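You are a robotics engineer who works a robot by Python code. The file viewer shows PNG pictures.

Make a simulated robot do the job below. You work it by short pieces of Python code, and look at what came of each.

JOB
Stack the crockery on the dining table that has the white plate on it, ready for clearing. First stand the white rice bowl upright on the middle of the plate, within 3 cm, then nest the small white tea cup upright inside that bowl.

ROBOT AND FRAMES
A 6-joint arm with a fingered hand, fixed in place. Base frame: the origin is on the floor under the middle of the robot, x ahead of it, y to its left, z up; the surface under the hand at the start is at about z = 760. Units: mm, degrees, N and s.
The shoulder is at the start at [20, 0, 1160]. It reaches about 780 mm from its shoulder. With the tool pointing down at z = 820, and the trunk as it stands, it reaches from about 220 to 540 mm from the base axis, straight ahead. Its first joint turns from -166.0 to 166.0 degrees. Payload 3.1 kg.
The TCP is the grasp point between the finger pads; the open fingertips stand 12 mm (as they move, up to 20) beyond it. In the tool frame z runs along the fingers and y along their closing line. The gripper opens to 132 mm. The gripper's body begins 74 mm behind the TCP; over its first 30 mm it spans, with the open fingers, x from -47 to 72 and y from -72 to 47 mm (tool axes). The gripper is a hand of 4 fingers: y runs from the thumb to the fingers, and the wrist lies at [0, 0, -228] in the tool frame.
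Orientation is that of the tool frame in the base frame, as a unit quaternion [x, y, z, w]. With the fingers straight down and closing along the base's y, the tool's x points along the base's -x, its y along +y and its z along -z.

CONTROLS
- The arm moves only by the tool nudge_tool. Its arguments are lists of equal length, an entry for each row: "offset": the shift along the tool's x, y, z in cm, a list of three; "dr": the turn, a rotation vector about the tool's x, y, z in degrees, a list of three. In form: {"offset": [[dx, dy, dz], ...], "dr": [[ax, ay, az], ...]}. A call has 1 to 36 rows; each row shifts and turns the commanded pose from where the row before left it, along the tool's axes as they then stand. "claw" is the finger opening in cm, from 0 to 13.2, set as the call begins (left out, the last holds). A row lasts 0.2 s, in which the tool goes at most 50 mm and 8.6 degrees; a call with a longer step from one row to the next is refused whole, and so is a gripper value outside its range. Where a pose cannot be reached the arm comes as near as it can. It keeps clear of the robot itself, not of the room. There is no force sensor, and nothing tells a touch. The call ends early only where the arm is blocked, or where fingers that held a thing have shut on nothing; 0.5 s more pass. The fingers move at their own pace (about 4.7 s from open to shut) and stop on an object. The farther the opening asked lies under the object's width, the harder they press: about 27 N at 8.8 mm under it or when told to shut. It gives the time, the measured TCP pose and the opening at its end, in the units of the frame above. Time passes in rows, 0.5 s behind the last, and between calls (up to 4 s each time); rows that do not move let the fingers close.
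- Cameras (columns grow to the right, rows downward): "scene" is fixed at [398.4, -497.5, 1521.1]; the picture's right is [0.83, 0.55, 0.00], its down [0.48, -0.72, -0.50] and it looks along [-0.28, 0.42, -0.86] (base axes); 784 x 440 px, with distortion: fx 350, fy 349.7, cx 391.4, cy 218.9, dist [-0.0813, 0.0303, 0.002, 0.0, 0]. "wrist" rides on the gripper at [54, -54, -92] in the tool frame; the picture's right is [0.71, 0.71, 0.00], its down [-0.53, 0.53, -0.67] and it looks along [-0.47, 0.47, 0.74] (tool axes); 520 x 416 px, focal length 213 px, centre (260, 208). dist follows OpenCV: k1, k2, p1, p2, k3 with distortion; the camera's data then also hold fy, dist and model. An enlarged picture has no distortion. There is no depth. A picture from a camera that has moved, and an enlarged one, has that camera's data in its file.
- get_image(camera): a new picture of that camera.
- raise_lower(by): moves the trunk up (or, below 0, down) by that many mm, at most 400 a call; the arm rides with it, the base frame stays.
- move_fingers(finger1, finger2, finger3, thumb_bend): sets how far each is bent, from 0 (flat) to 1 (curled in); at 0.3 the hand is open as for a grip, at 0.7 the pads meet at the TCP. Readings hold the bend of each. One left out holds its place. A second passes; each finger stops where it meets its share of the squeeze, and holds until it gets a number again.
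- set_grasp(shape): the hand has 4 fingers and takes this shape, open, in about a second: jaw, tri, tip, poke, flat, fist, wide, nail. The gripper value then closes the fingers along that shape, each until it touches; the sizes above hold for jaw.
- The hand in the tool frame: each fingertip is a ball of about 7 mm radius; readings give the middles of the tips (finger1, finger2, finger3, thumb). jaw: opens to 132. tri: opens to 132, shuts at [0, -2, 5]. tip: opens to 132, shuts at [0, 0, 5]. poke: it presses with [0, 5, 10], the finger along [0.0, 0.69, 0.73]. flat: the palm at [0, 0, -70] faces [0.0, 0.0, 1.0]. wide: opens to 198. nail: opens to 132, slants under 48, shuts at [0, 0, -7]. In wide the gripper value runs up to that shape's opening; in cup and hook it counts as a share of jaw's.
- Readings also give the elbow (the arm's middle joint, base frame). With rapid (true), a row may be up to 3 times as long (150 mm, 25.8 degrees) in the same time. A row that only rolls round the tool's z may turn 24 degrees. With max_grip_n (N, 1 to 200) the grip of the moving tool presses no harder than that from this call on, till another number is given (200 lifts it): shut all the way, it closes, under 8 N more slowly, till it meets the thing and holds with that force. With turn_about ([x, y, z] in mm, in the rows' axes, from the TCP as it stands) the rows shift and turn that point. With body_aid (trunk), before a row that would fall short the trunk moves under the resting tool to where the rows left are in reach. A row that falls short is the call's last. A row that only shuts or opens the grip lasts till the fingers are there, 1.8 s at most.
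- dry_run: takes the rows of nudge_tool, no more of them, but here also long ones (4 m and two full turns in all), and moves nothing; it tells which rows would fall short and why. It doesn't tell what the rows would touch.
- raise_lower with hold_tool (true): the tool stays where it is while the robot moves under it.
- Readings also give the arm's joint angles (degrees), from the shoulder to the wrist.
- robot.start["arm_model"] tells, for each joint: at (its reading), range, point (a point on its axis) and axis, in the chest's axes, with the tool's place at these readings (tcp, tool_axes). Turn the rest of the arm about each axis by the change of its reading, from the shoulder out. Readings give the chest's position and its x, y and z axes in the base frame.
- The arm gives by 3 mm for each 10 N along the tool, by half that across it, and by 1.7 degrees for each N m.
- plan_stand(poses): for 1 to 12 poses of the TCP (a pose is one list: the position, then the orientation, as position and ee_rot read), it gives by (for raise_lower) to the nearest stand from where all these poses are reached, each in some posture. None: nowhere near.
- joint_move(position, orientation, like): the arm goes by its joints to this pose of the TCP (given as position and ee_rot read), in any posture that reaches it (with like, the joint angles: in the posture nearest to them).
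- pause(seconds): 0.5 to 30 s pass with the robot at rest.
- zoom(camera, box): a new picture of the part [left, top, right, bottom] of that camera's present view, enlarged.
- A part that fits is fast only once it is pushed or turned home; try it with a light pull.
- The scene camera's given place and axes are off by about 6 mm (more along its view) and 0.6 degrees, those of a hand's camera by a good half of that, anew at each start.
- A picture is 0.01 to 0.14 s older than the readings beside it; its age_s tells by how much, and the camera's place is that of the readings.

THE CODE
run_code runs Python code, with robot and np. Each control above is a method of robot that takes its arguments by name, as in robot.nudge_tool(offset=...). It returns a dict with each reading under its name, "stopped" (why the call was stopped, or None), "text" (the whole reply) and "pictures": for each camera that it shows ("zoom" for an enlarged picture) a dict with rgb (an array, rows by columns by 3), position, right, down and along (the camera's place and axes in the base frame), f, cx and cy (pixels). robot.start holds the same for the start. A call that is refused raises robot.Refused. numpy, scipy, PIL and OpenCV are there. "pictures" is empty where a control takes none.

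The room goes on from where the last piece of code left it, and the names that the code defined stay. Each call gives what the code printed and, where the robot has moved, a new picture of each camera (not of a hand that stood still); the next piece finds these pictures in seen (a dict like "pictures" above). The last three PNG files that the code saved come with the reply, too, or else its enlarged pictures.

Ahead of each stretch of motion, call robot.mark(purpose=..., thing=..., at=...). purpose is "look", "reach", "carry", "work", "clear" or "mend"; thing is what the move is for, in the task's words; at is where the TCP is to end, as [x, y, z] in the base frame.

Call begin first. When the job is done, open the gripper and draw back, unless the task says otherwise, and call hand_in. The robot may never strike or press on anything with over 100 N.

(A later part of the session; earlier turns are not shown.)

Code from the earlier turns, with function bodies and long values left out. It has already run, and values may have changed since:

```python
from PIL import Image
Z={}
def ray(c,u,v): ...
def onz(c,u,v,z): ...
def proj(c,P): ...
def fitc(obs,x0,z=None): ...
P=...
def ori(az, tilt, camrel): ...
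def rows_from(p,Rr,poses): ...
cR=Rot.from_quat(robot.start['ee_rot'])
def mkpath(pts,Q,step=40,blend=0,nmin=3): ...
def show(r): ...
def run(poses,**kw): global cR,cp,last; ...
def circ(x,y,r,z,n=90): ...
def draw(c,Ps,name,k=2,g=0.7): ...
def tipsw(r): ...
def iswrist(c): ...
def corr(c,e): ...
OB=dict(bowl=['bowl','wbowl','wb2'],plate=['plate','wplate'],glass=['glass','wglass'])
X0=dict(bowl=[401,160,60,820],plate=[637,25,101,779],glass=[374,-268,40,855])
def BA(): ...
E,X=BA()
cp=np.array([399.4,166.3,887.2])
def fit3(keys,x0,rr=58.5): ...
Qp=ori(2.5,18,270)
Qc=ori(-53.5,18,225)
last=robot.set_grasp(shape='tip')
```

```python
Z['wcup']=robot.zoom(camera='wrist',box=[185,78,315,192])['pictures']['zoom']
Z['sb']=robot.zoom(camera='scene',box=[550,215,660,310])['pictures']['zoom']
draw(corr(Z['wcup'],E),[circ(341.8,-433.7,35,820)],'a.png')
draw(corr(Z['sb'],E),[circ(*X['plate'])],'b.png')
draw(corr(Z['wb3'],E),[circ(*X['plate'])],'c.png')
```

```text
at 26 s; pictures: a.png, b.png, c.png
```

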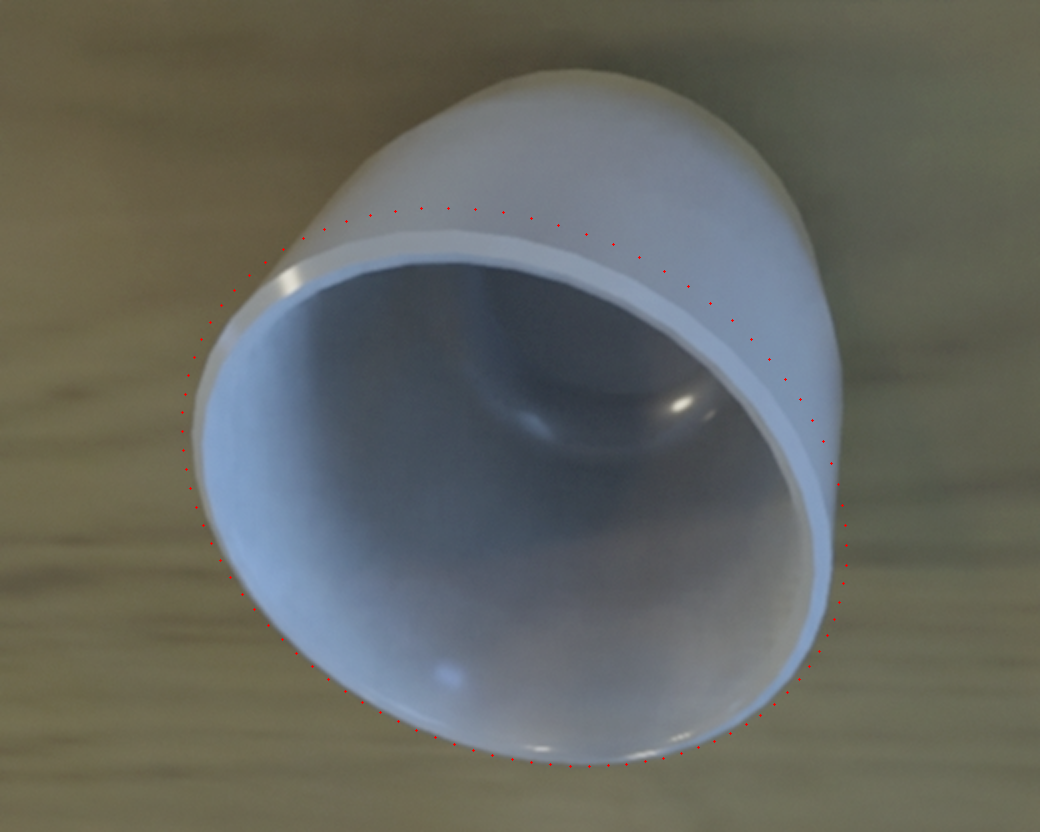

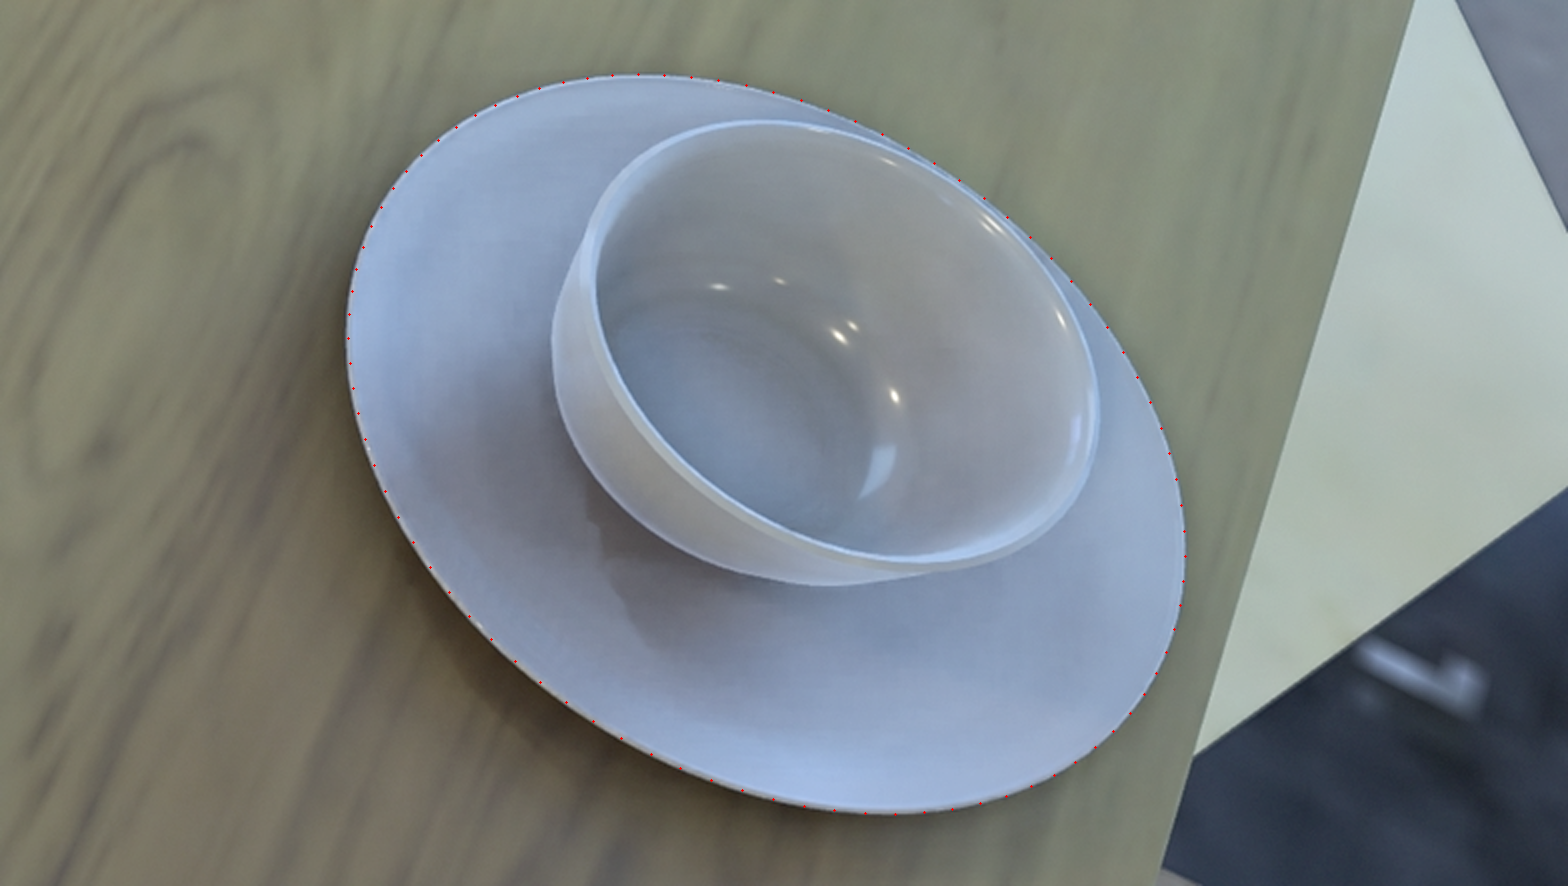

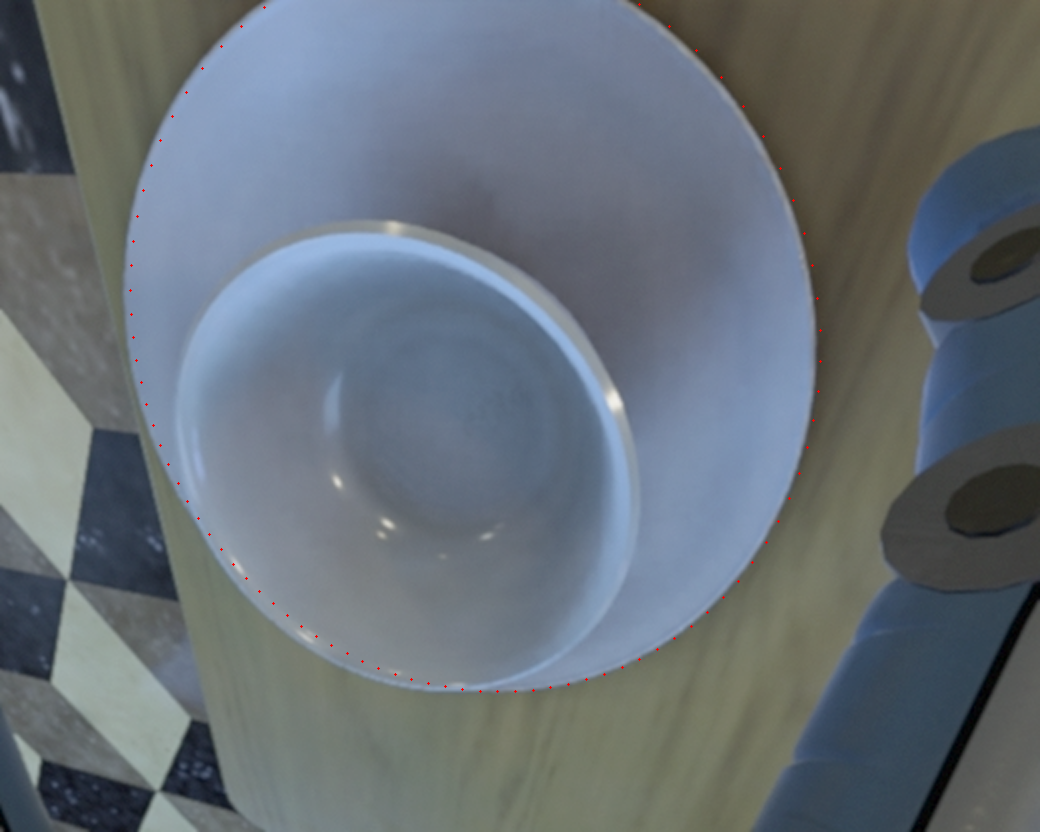

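```python
h=lambda L:[(u/2,v/2) for u,v in L]
P['wcup']=h([(192,430),(205,365),(245,302),(300,263),(370,237),(440,230),(520,238),(600,265),(680,308),(750,370),(805,450),(833,540),(827,610),(795,680),(740,725),(670,756),(590,765),(500,757),(400,720),(320,670),(250,598),(207,515)])
P['sb']=h([(760,120),(680,135),(620,175),(587,230),(580,290),(597,365),(640,440),(710,503),(800,550),(900,572),(990,562),(1055,525),(1092,470),(1101,410),(1085,335),(1045,260),(985,200),(920,158),(840,129)])
P['wb3']=h([(370,220),(290,236),(225,285),(186,350),(175,420),(190,495),(230,568),(300,638),(380,680),(460,690),(540,671),(600,620),(632,555),(640,495),(628,410),(585,330),(520,268),(450,234)])
Z['wp3']=Z['wb3'];P['wp3']=h([(265,0),(200,62),(150,145),(126,240),(124,310),(135,390),(160,460),(560,686),(650,654),(730,588),(790,490),(816,370),(810,270),(780,172),(730,92),(680,37),(630,0)])
Z['wp7']=Z['W7'];P['wp7']=h([(325,0),(298,70),(286,150),(868,0),(900,65),(920,150),(920,230),(905,295)])
OB.update(cup=['cup','wcup'],bowl2=['sb','wb3'],plate=['plate','wplate','wp3','wp7'])
X0.update(cup=[342,-434,35,820],bowl2=[632,28,58,827])
E,X=BA()
cs=h([(275,272),(320,213),(365,160),(420,124),(480,91),(530,73),(580,68),(630,75),(690,100),(745,142),(790,200),(820,280),(840,360),(842,410),(838,470)])
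c=corr(Z['wcup'],E);cc=fitc([(c,P['wcup'])],[342,-434,35],X['cup'][3]);print(cc)
for z in range(815,745,-5): print(z,round(min(np.hypot(*(onz(c,u,v,z)[:2]-cc[0][:2])) for u,v in cs),1),end=' | ')
print()
for z in (812,816,820,824): print(z,fitc([(Z['wcup'],P['wcup'])],[342,-434,35],z),fitc([(Z['wb3'],P['wb3'])],[632,28,58],z+8))
```

```text
cam [ 2.68  5.45 10.26 -0.52 -0.31  0.17  2.68 -2.08  5.24 -0.14 -0.2   0.15] rms 0.48
bowl [401.3 160.6  58.6 820.7] [0.7 0.9 0.3 1.5]
plate [634.9  26.8  99.6 779. ] [0.9 0.8 0.3 1.5]
glass [ 376.6 -265.2   39.8  849.1] [0.8 0.8 0.2 1.9]
cup [ 343.7 -435.3   34.9  818.8] [0.9 0.9 0.3 1.3]
bowl2 [629.6  26.1  59.2 824. ] [0.9 1.  0.3 1.7]
(array([ 343.8, -435.3,   34.7]), np.float64(0.16))
815 34.5 | 810 33.7 | 805 33.4 | 800 33.0 | 795 32.6 | 790 31.9 | 785 30.5 | 780 29.0 | 775 27.7 | 770 25.4 | 765 22.8 | 760 20.2 | 755 17.6 | 750 14.9 | 
812 (array([ 349.7, -441.1,   37.9]), np.float64(0.19)) (array([633.5,  29.1,  62.9]), np.float64(0.44))
816 (array([ 346.4, -439.3,   36.8]), np.float64(0.18)) (array([632.1,  26.7,  61.3]), np.float64(0.42))
820 (array([ 343.1, -437.5,   35.7]), np.float64(0.18)) (array([630.6,  24.4,  59.6]), np.float64(0.41))
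824 (array([ 339.9, -435.7,   34.6]), np.float64(0.17)) (array([629.2,  22. ,  58. ]), np.float64(0.4))
at 26 s; pictures: none, as the robot has not moved
```

```python
tg=np.array([343,-435.5,808.5])-12.5*Qc.apply([0,0,1])
robot.mark(purpose='reach',thing='small white tea cup',at=tg.tolist())
run(mkpath([tg+[-2,3,30],tg],Qc,step=18,blend=20),claw=9.6)
Z['W10']=robot.get_image(camera='wrist')['pictures']['wrist']
draw(corr(Z['W10'],E),[circ(*X['cup']),tipsw(last)],'b.png')
print(tipsw(last))
```

```text
stopped None
clock 27.6
position [340.9, -433.3, 821.0]
ee_rot [0.444, 0.882, -0.069, 0.141]
gripper_width 95.7
bend [0.09, 0.41, 0.07, 0.42]
fingertips [[92.3, 0.6, -5.8], [0.1, 53.9, 6.3], [-93.9, 1.2, -6.5], [-0.3, -54.0, 5.4]]
joint angles [53.6, 53.3, 0.0, 77.3, 0.6, 31.3, -90.6]
chest position [0.7, -0.7, 1050.2]
cmd [ 340.7 -432.4  820.4] err [ 0.2 -0.9  0.6] [ 0.07 -0.2   0.09]
[[ 288.06748231 -360.99388538  797.89500351]
 [ 385.30174112 -402.6506707   815.16784782]
 [ 393.77675327 -502.71746701  856.30105151]
 [ 298.72497704 -467.05160698  815.77061524]]
at 28 s; pictures: scene, wrist, b.png
```

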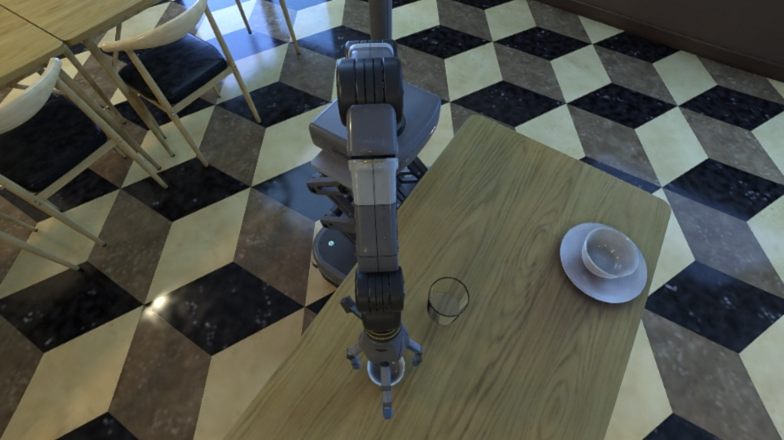

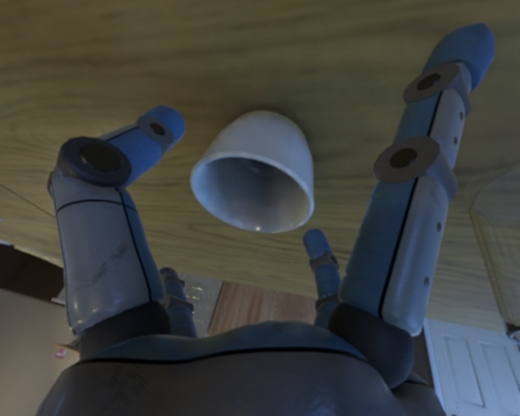

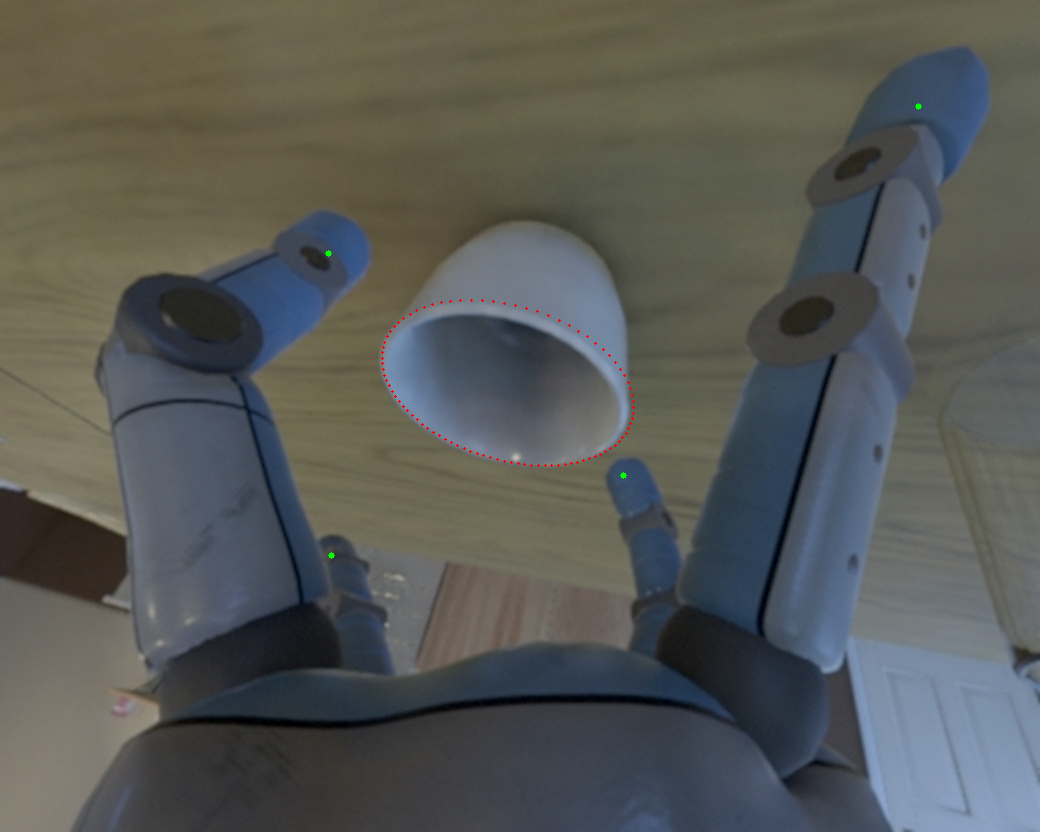

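```python
tg=np.array([343.2,-435.0,808.5])-6*Qc.apply([0,0,1])
robot.mark(purpose='reach',thing='small white tea cup',at=tg.tolist())
run([(cp+(tg-cp)*0.65,Qc),(tg,Qc)]+[(tg,Qc)]*5,claw=5.5,max_grip_n=10)
Z['W11']=robot.get_image(camera='wrist')['pictures']['wrist']
draw(corr(Z['W11'],E),[circ(*X['cup']),tipsw(last)],'b.png')
Z['t8']=robot.zoom(camera='scene',box=[335,325,435,410])['pictures']['zoom']
draw(corr(Z['t8'],E),[tipsw(last)],'a.png',k=1)
print(tipsw(last))
```

```text
stopped None
clock 29.2
position [344.0, -432.9, 814.6]
ee_rot [0.444, 0.882, -0.069, 0.141]
gripper_width 62.9
bend [0.15, 0.52, 0.16, 0.5]
fingertips [[86.0, -0.3, -1.4], [0.1, 36.9, 4.7], [-86.5, -0.2, -0.8], [0.1, -39.6, 4.6]]
joint angles [53.4, 54.3, 0.0, 76.8, 0.5, 30.8, -90.4]
chest position [0.7, -0.8, 1050.2]
cmd [ 342.1 -433.5  814.2] err [1.9 0.6 0.4] [ 0.07 -0.2   0.09]
[[ 294.83466573 -367.03026162  789.26233097]
 [ 374.45220296 -411.9889303   810.22958822]
 [ 392.63427862 -498.9063793   842.18250959]
 [ 313.01058715 -457.5647815   810.05744072]]
at 29 s; pictures: scene, wrist, b.png, a.png
```

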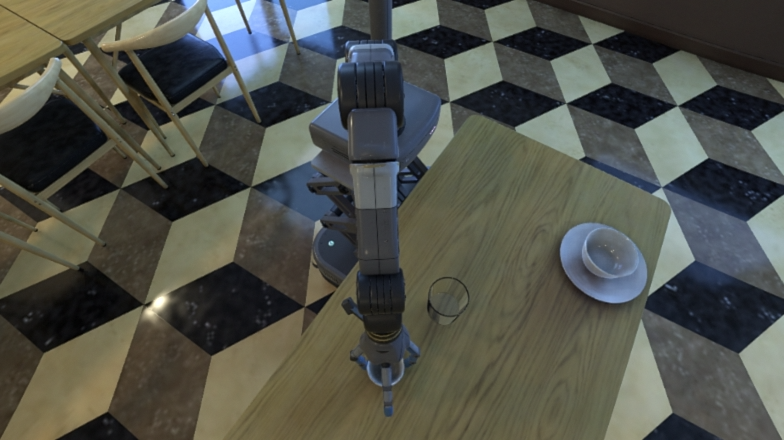

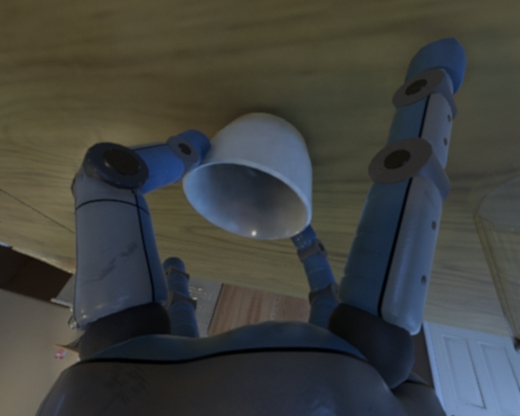

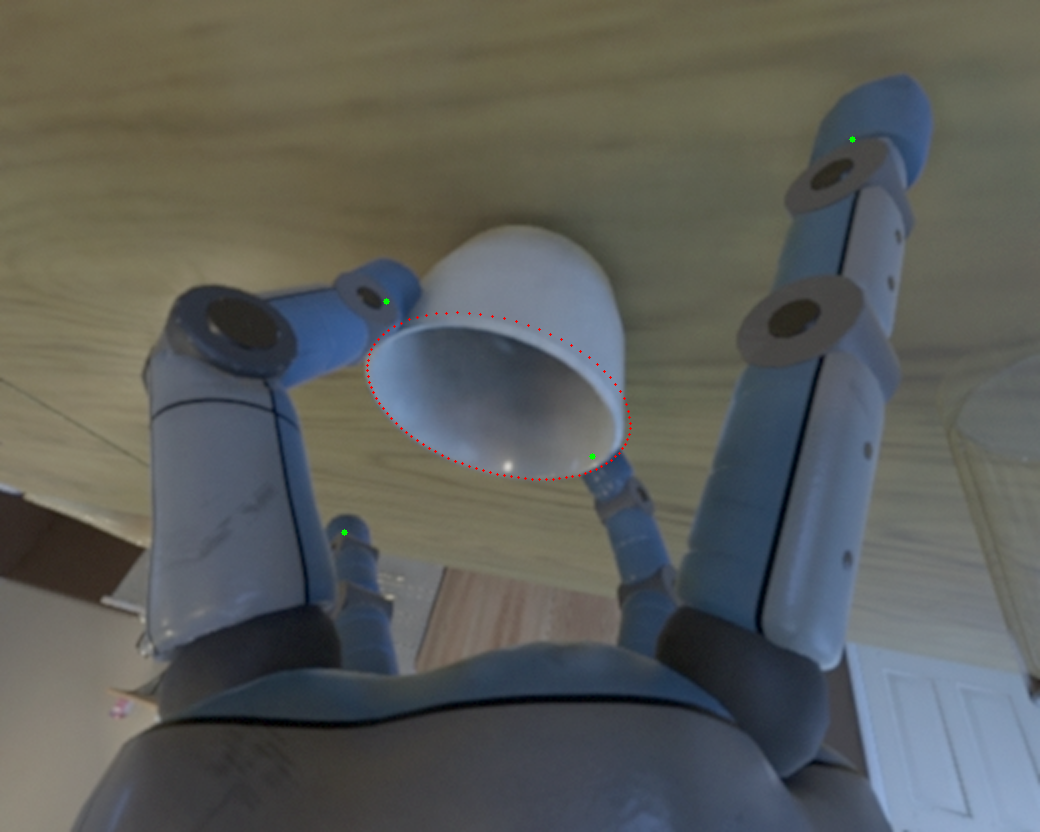

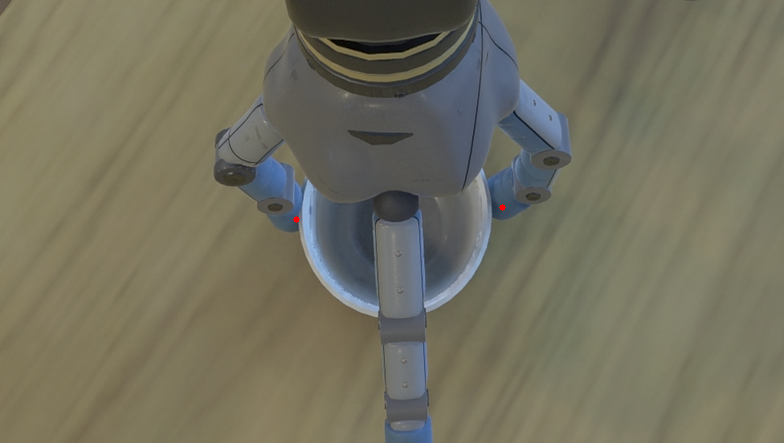

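```python
robot.mark(purpose='carry',thing='small white tea cup',at=[629,27,826])
run(mkpath([[343,-434,850],[368,-426,882]],ori(-50.8,18,225),step=20,blend=25))
Z['W12']=robot.get_image(camera='wrist')['pictures']['wrist']
draw(corr(Z['W12'],E),[tipsw(last)],'b.png')
```

```text
stopped None
clock 30.9
position [368.4, -424.5, 882.0]
ee_rot [0.425, 0.892, -0.067, 0.14]
gripper_width 62.9
bend [0.17, 0.52, 0.17, 0.5]
fingertips [[84.0, -0.3, 0.2], [0.1, 36.9, 4.7], [-83.6, 0.2, 0.2], [0.1, -39.6, 4.6]]
joint angles [50.8, 48.7, 0.0, 71.5, 0.0, 41.8, -89.8]
chest position [0.8, -0.7, 1050.2]
cmd [ 368. -426.  882.] err [0.4 1.5 0. ] [ 0.09  0.12 -0.16]
at 31 s; pictures: scene, wrist, b.png
```

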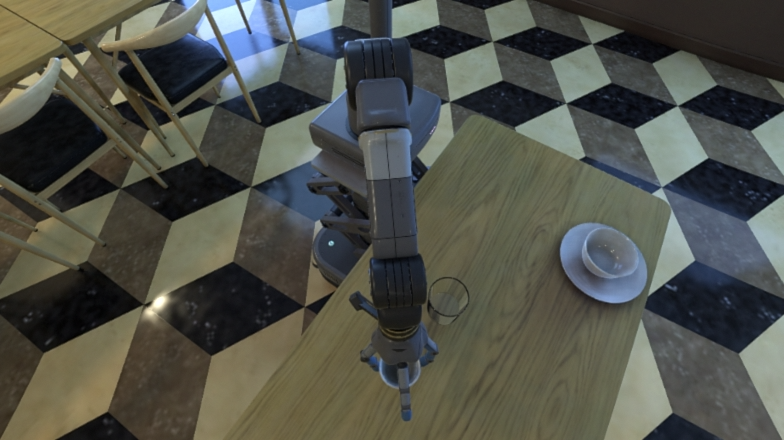

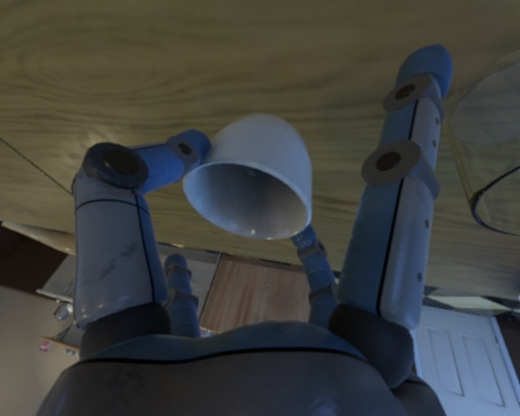

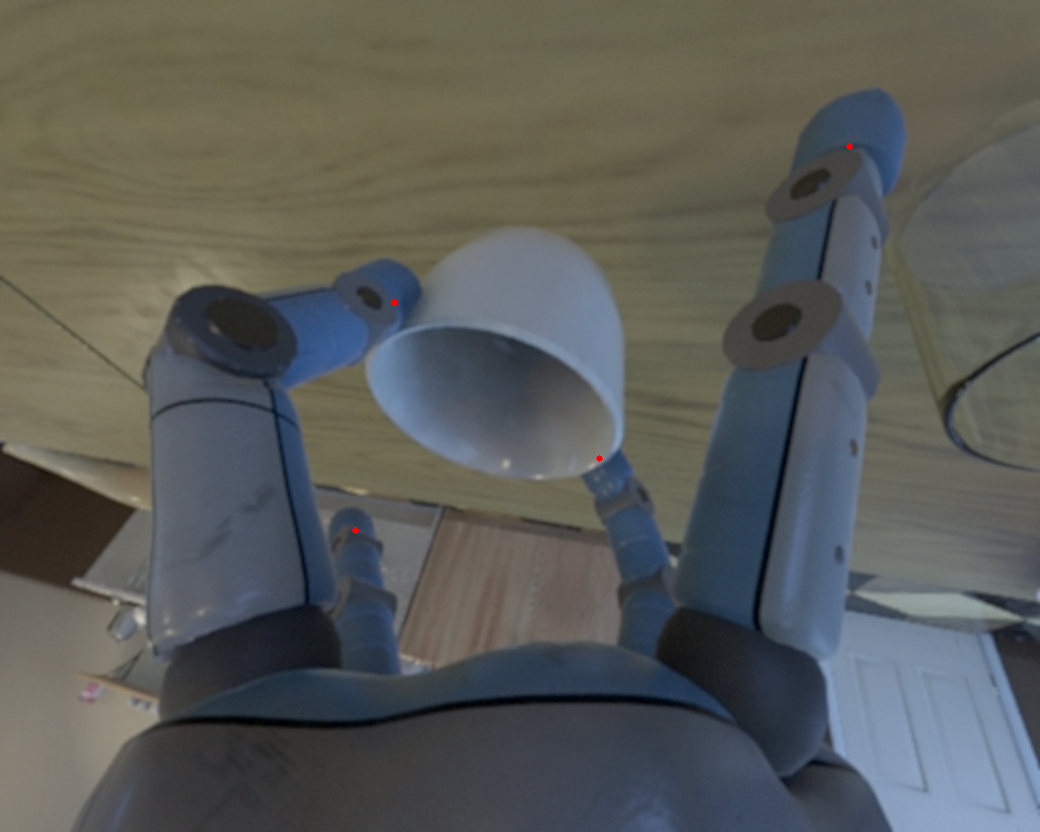

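```python
Qq=ori(2.5,18,225)
run(mkpath([[470,-370,912],[600,-160,908],[626,26,903],[628,27.5,885]],Qq,step=40,blend=90))
Z['W13']=robot.zoom(camera='wrist',box=[130,30,400,260])['pictures']['zoom']
draw(corr(Z['W13'],E),[circ(*X['bowl2']),tipsw(last)],'b.png')
Z['t9']=robot.zoom(camera='scene',box=[545,195,685,315])['pictures']['zoom']
draw(corr(Z['t9'],E),[circ(*X['bowl2']),tipsw(last)],'a.png',k=2)
print(tipsw(last))
```

```text
stopped None
clock 35.2
position [629.2, 27.5, 886.3]
ee_rot [-0.022, 0.987, 0.005, 0.157]
gripper_width 62.9
bend [0.17, 0.52, 0.17, 0.5]
fingertips [[84.0, -0.3, 0.2], [0.1, 36.9, 4.7], [-83.6, 0.2, 0.2], [0.1, -39.6, 4.6]]
joint angles [-2.5, 66.2, 0.0, 36.7, 0.2, 58.8, -90.1]
chest position [2.2, 0.5, 1050.5]
cmd [628.   27.5 885. ] err [1.2 0.  1.3] [ 0.17 -0.07  0.08]
[[549.50067736  23.68522356 860.03985052]
 [628.90004643  64.43713159 881.91042852]
 [708.64790804  31.20483956 912.05546683]
 [632.31372103 -11.98661789 881.7787448 ]]
at 35 s; pictures: scene, wrist, b.png, a.png
```

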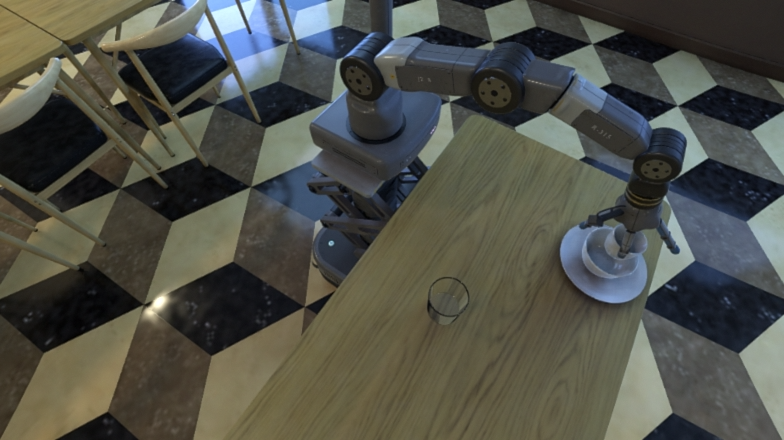

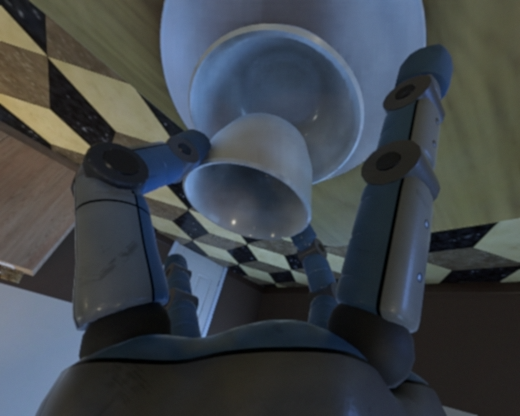

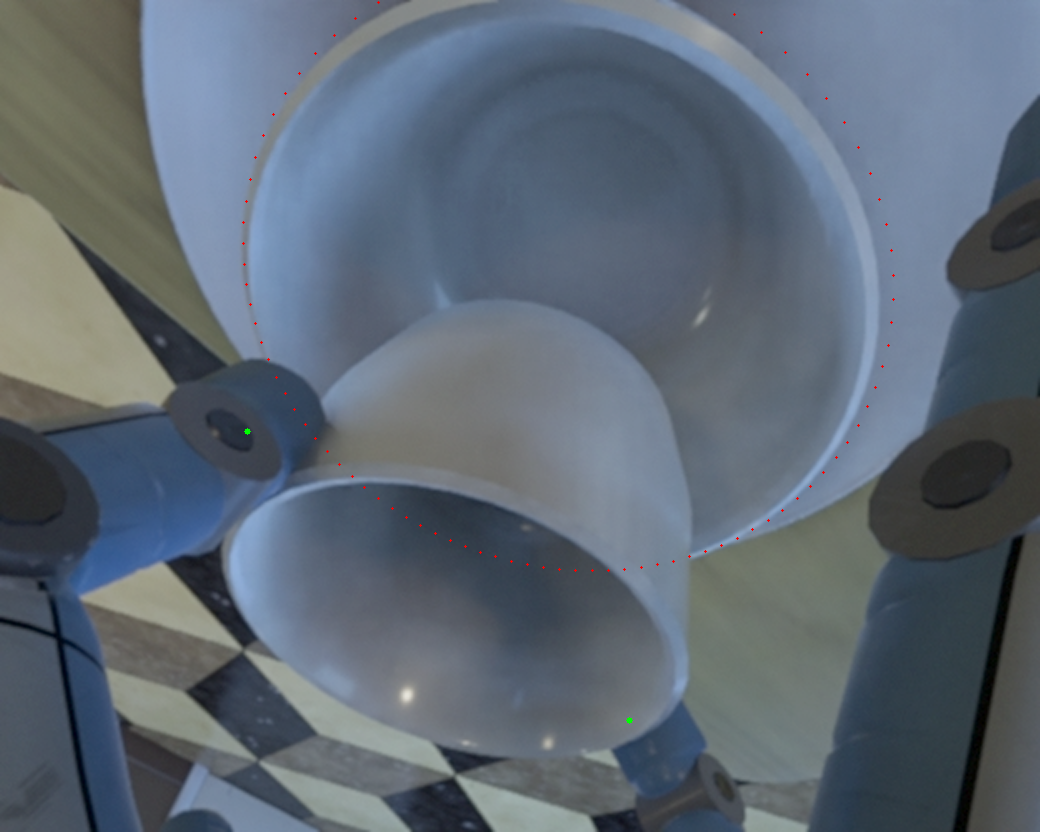

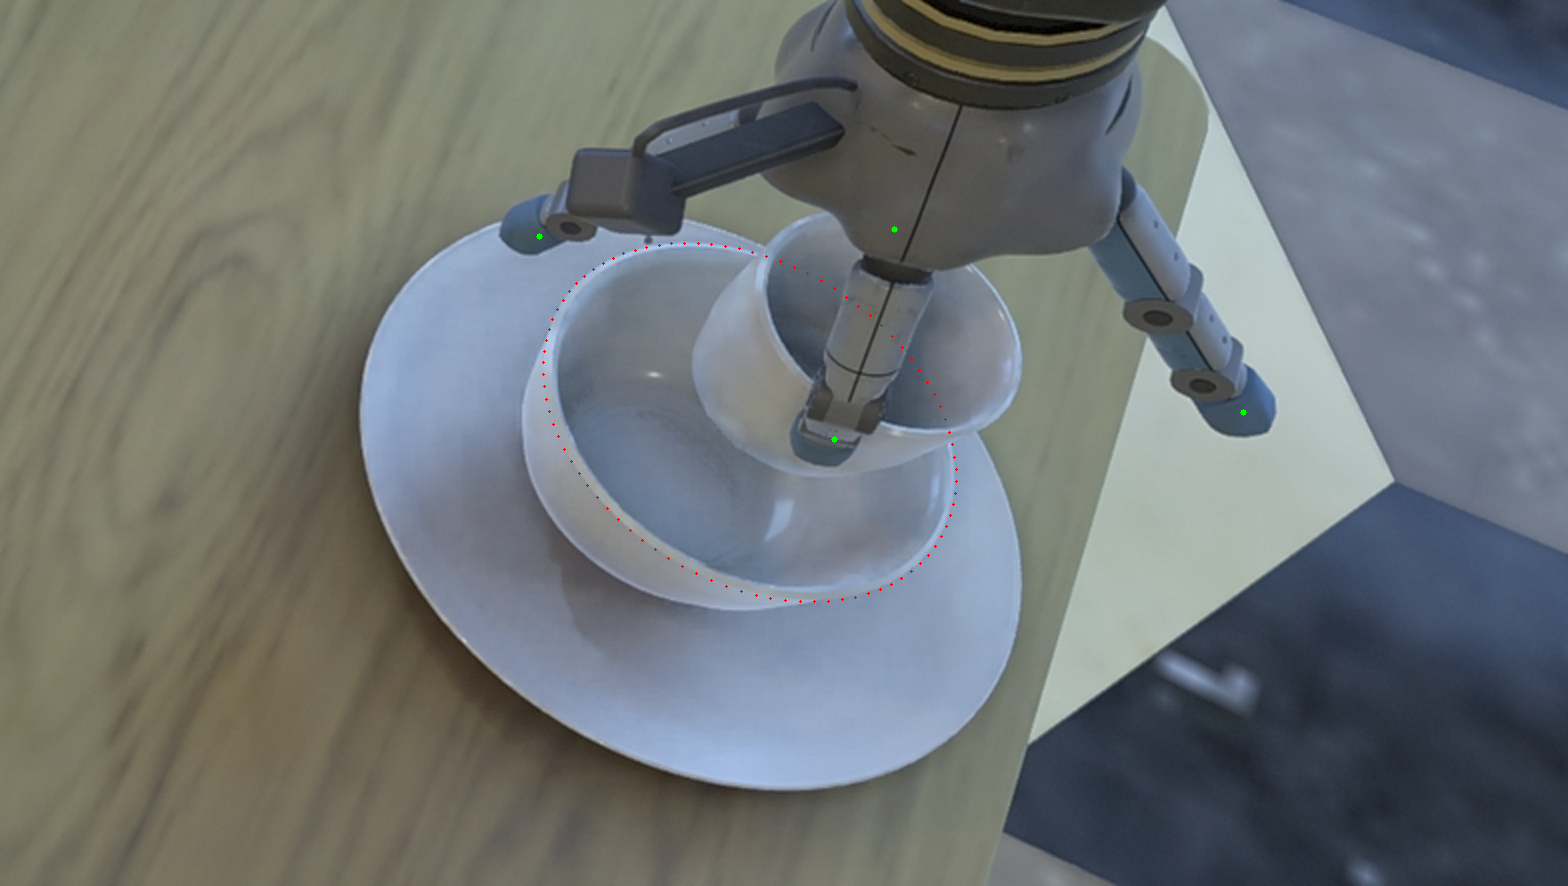

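```python
Z['W13b']=Z['W13'];P['W13b']=h([(400,3),(330,48),(280,110),(250,190),(243,260),(255,335),(670,0),(740,42),(810,115),(860,205),(880,300),(868,390),(830,465),(770,520),(700,555)])
P['W13']=h([(223,560),(240,515),(300,473),(380,464),(460,474),(550,512),(630,570),(675,630),(688,675),(670,715),(610,749),(540,757),(460,747),(370,716),(290,663),(240,605)])
Z['t9c']=Z['t9'];P['t9c']=h([(825,211),(785,226),(760,260),(757,300),(775,350),(805,386),(890,434),(940,436),(990,420),(1017,385),(1021,345),(1005,300),(975,267)])
OB['bowl2']=['sb','wb3','W13b']
E,X=BA()
fit3(['W13b'],[630,27,824],58.6);fit3(['sb'],[630,27,824],58.6)
fit3(['W13'],[630,27,890],34.8);fit3(['t9c'],[630,27,890],34.8);fit3(['W13','t9c'],[630,27,890],34.8)
```

```text
cam [ 0.94  4.67  8.53 -0.58 -0.22  0.23  1.84 -2.61  3.56 -0.23 -0.23  0.2 ] rms 0.51
bowl [402.1 159.9  58.8 821.4] [0.5 0.7 0.3 1.4]
plate [635.7  25.7  99.8 780. ] [0.7 0.6 0.3 1.4]
glass [ 376.4 -266.6   39.8  850.2] [0.7 0.6 0.2 1.9]
cup [ 343.2 -436.4   35.2  818.4] [0.9 0.7 0.3 1.3]
bowl2 [630.6  25.1  59.2 824.8] [0.7 0.6 0.3 1.4]
['W13b'] [630.5  24.6 825.8] tilt [ 0.7 -0.6] 0.27
['sb'] [630.3  24.6 825.5] tilt [-0.7 -1.5] 0.23
['W13'] [634.   26.3 888.6] tilt [ 1.9 -0.9] 0.27
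['t9c'] [630.5  20.1 897. ] tilt [ 0.8 -1.2] 0.3
['W13', 't9c'] [633.9  26.7 888.5] tilt [ 1.3 -1. ] 0.6
at 35 s; pictures: none, as the robot has not moved
```

```python
robot.mark(purpose='carry',thing='small white tea cup',at=[627,26.3,824])
zs=[880,870,858,847,838,832,828,825.5,824]
run([(np.array([627,26.3,z]),Qq) for z in zs])
Z['W14']=robot.zoom(camera='wrist',box=[130,30,400,260])['pictures']['zoom']
draw(corr(Z['W14'],E),[tipsw(last)],'b.png')
Z['t10']=robot.zoom(camera='scene',box=[545,195,685,315])['pictures']['zoom']
draw(corr(Z['t10'],E),[circ(*X['bowl2']),tipsw(last)],'a.png',k=2)
print(tipsw(last))
```

```text
stopped None
clock 37.2
position [628.3, 26.0, 828.4]
ee_rot [-0.023, 0.987, 0.004, 0.16]
gripper_width 63.0
bend [0.17, 0.52, 0.17, 0.5]
fingertips [[84.0, -0.3, 0.2], [0.1, 36.9, 4.7], [-83.6, 0.2, 0.2], [-0.8, -38.6, 4.7]]
joint angles [-2.3, 70.5, 0.0, 40.3, 0.2, 50.6, -90.3]
chest position [1.5, 0.8, 1050.3]
cmd [627.   26.3 824. ] err [ 1.3 -0.3  4.4] [ 0.05 -0.41  0.17]
[[548.76540566  21.99829254 801.67239927]
 [627.96631658  62.9270615  823.92889453]
 [707.58638048  29.89027365 854.6216636 ]
 [632.3426838  -12.45097199 824.17277155]]
at 37 s; pictures: scene, wrist, b.png, a.png
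```

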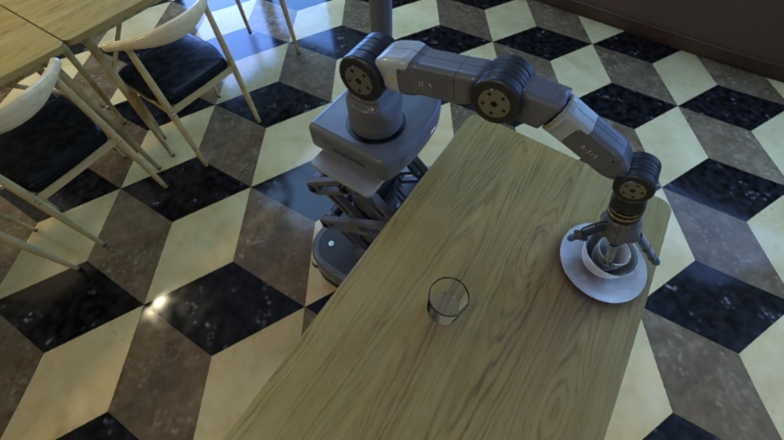

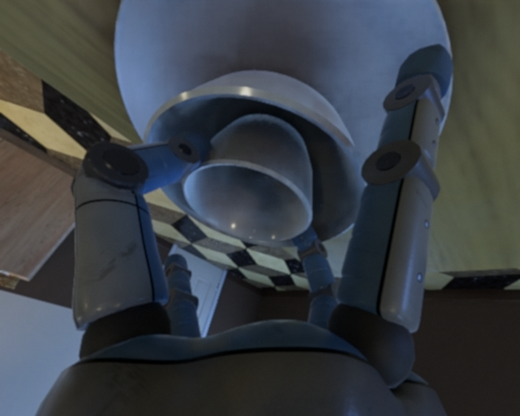

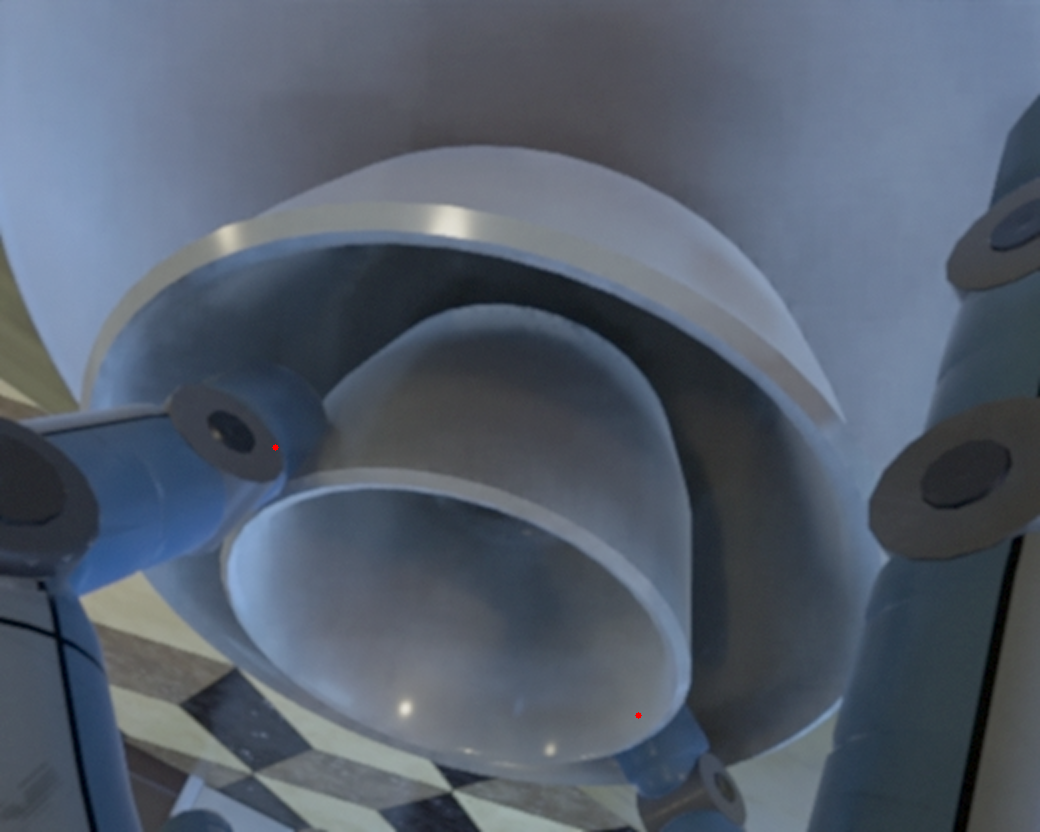

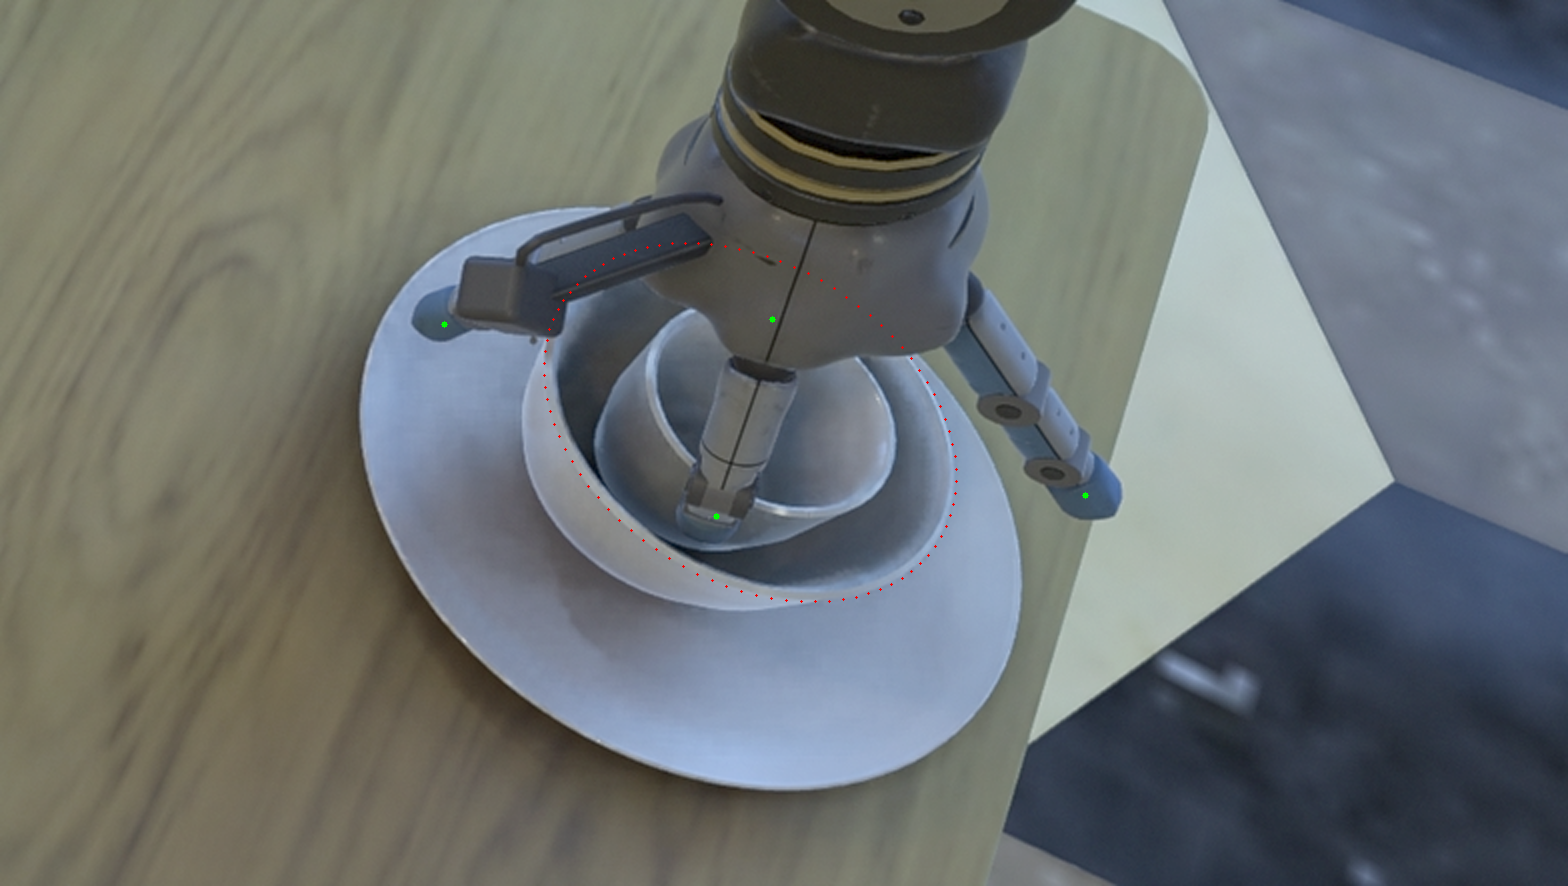

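```python
robot.mark(purpose='clear',thing='small white tea cup',at=[520,10,950])
run([(np.array([627,26.0,826.]),Qq)]*3,claw=7.7)
Z['W15']=robot.zoom(camera='wrist',box=[130,30,400,260])['pictures']['zoom']
draw(corr(Z['W15'],E),[tipsw(last)],'b.png')
print(tipsw(last))
```

```text
stopped None
clock 38.3
position [627.9, 25.9, 829.0]
ee_rot [-0.022, 0.987, 0.005, 0.157]
gripper_width 74.7
bend [0.13, 0.47, 0.13, 0.47]
fingertips [[88.3, 0.1, -2.1], [-0.3, 43.9, 4.5], [-87.4, 0.1, -1.7], [-0.1, -44.0, 5.5]]
joint angles [-2.3, 70.8, 0.0, 39.8, 0.3, 51.1, -90.4]
chest position [2.0, 0.5, 1050.2]
cmd [627.  26. 826.] err [ 0.9 -0.1  3. ] [ 0.17 -0.07  0.08]
[[543.38617029  22.26609008 803.59296777]
 [627.60274705  69.84339741 824.94543898]
 [710.37244896  29.63220928 857.74066417]
 [631.68070151 -17.95864807 823.6722157 ]]
at 38 s; pictures: scene, wrist, b.png
```

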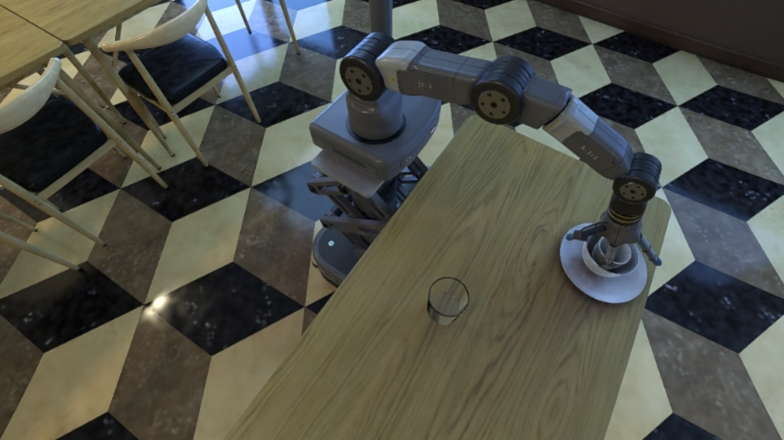

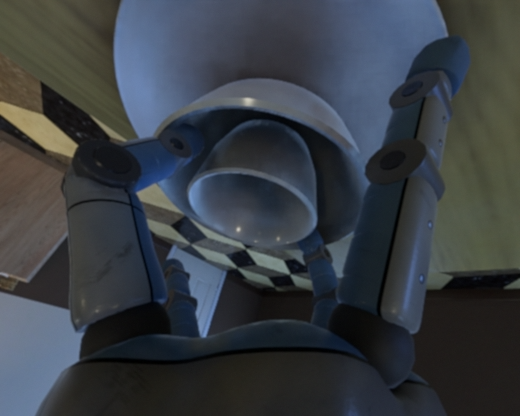

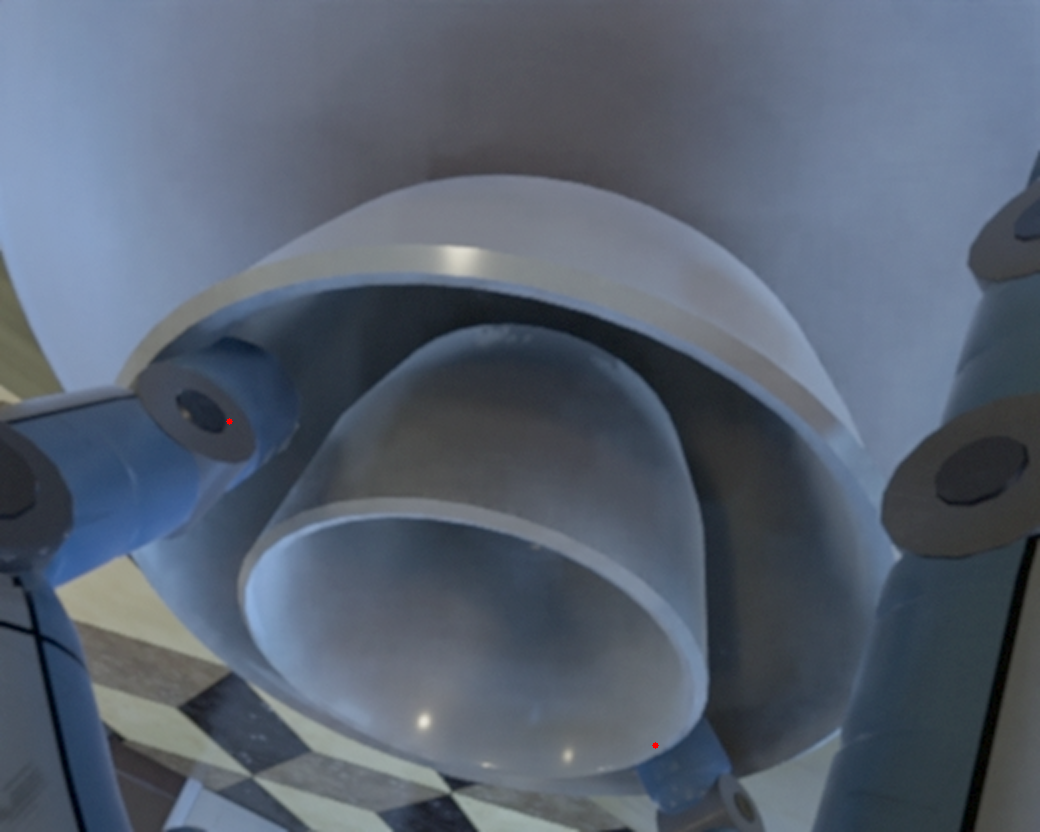

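```python
run([(np.array([627,26.3,z]),Qq) for z in [830,835,842,851,860]])
Z['W16']=robot.zoom(camera='wrist',box=[130,10,400,240])['pictures']['zoom']
draw(corr(Z['W16'],E),[circ(*X['bowl2']),tipsw(last)],'b.png')
```

```text
stopped None
clock 40.0
position [626.4, 26.8, 860.8]
ee_rot [-0.022, 0.987, 0.004, 0.157]
gripper_width 76.4
bend [0.08, 0.47, 0.11, 0.47]
fingertips [[93.4, 0.7, -6.6], [-0.3, 43.9, 4.5], [-89.9, 0.0, -3.5], [0.1, -44.9, 5.0]]
joint angles [-2.3, 66.9, 0.0, 40.6, 0.2, 54.2, -90.3]
chest position [1.8, 0.4, 1050.1]
cmd [627.   26.3 860. ] err [-0.6  0.5  0.8] [ 0.06 -0.08  0.06]
at 40 s; pictures: scene, wrist, b.png
```

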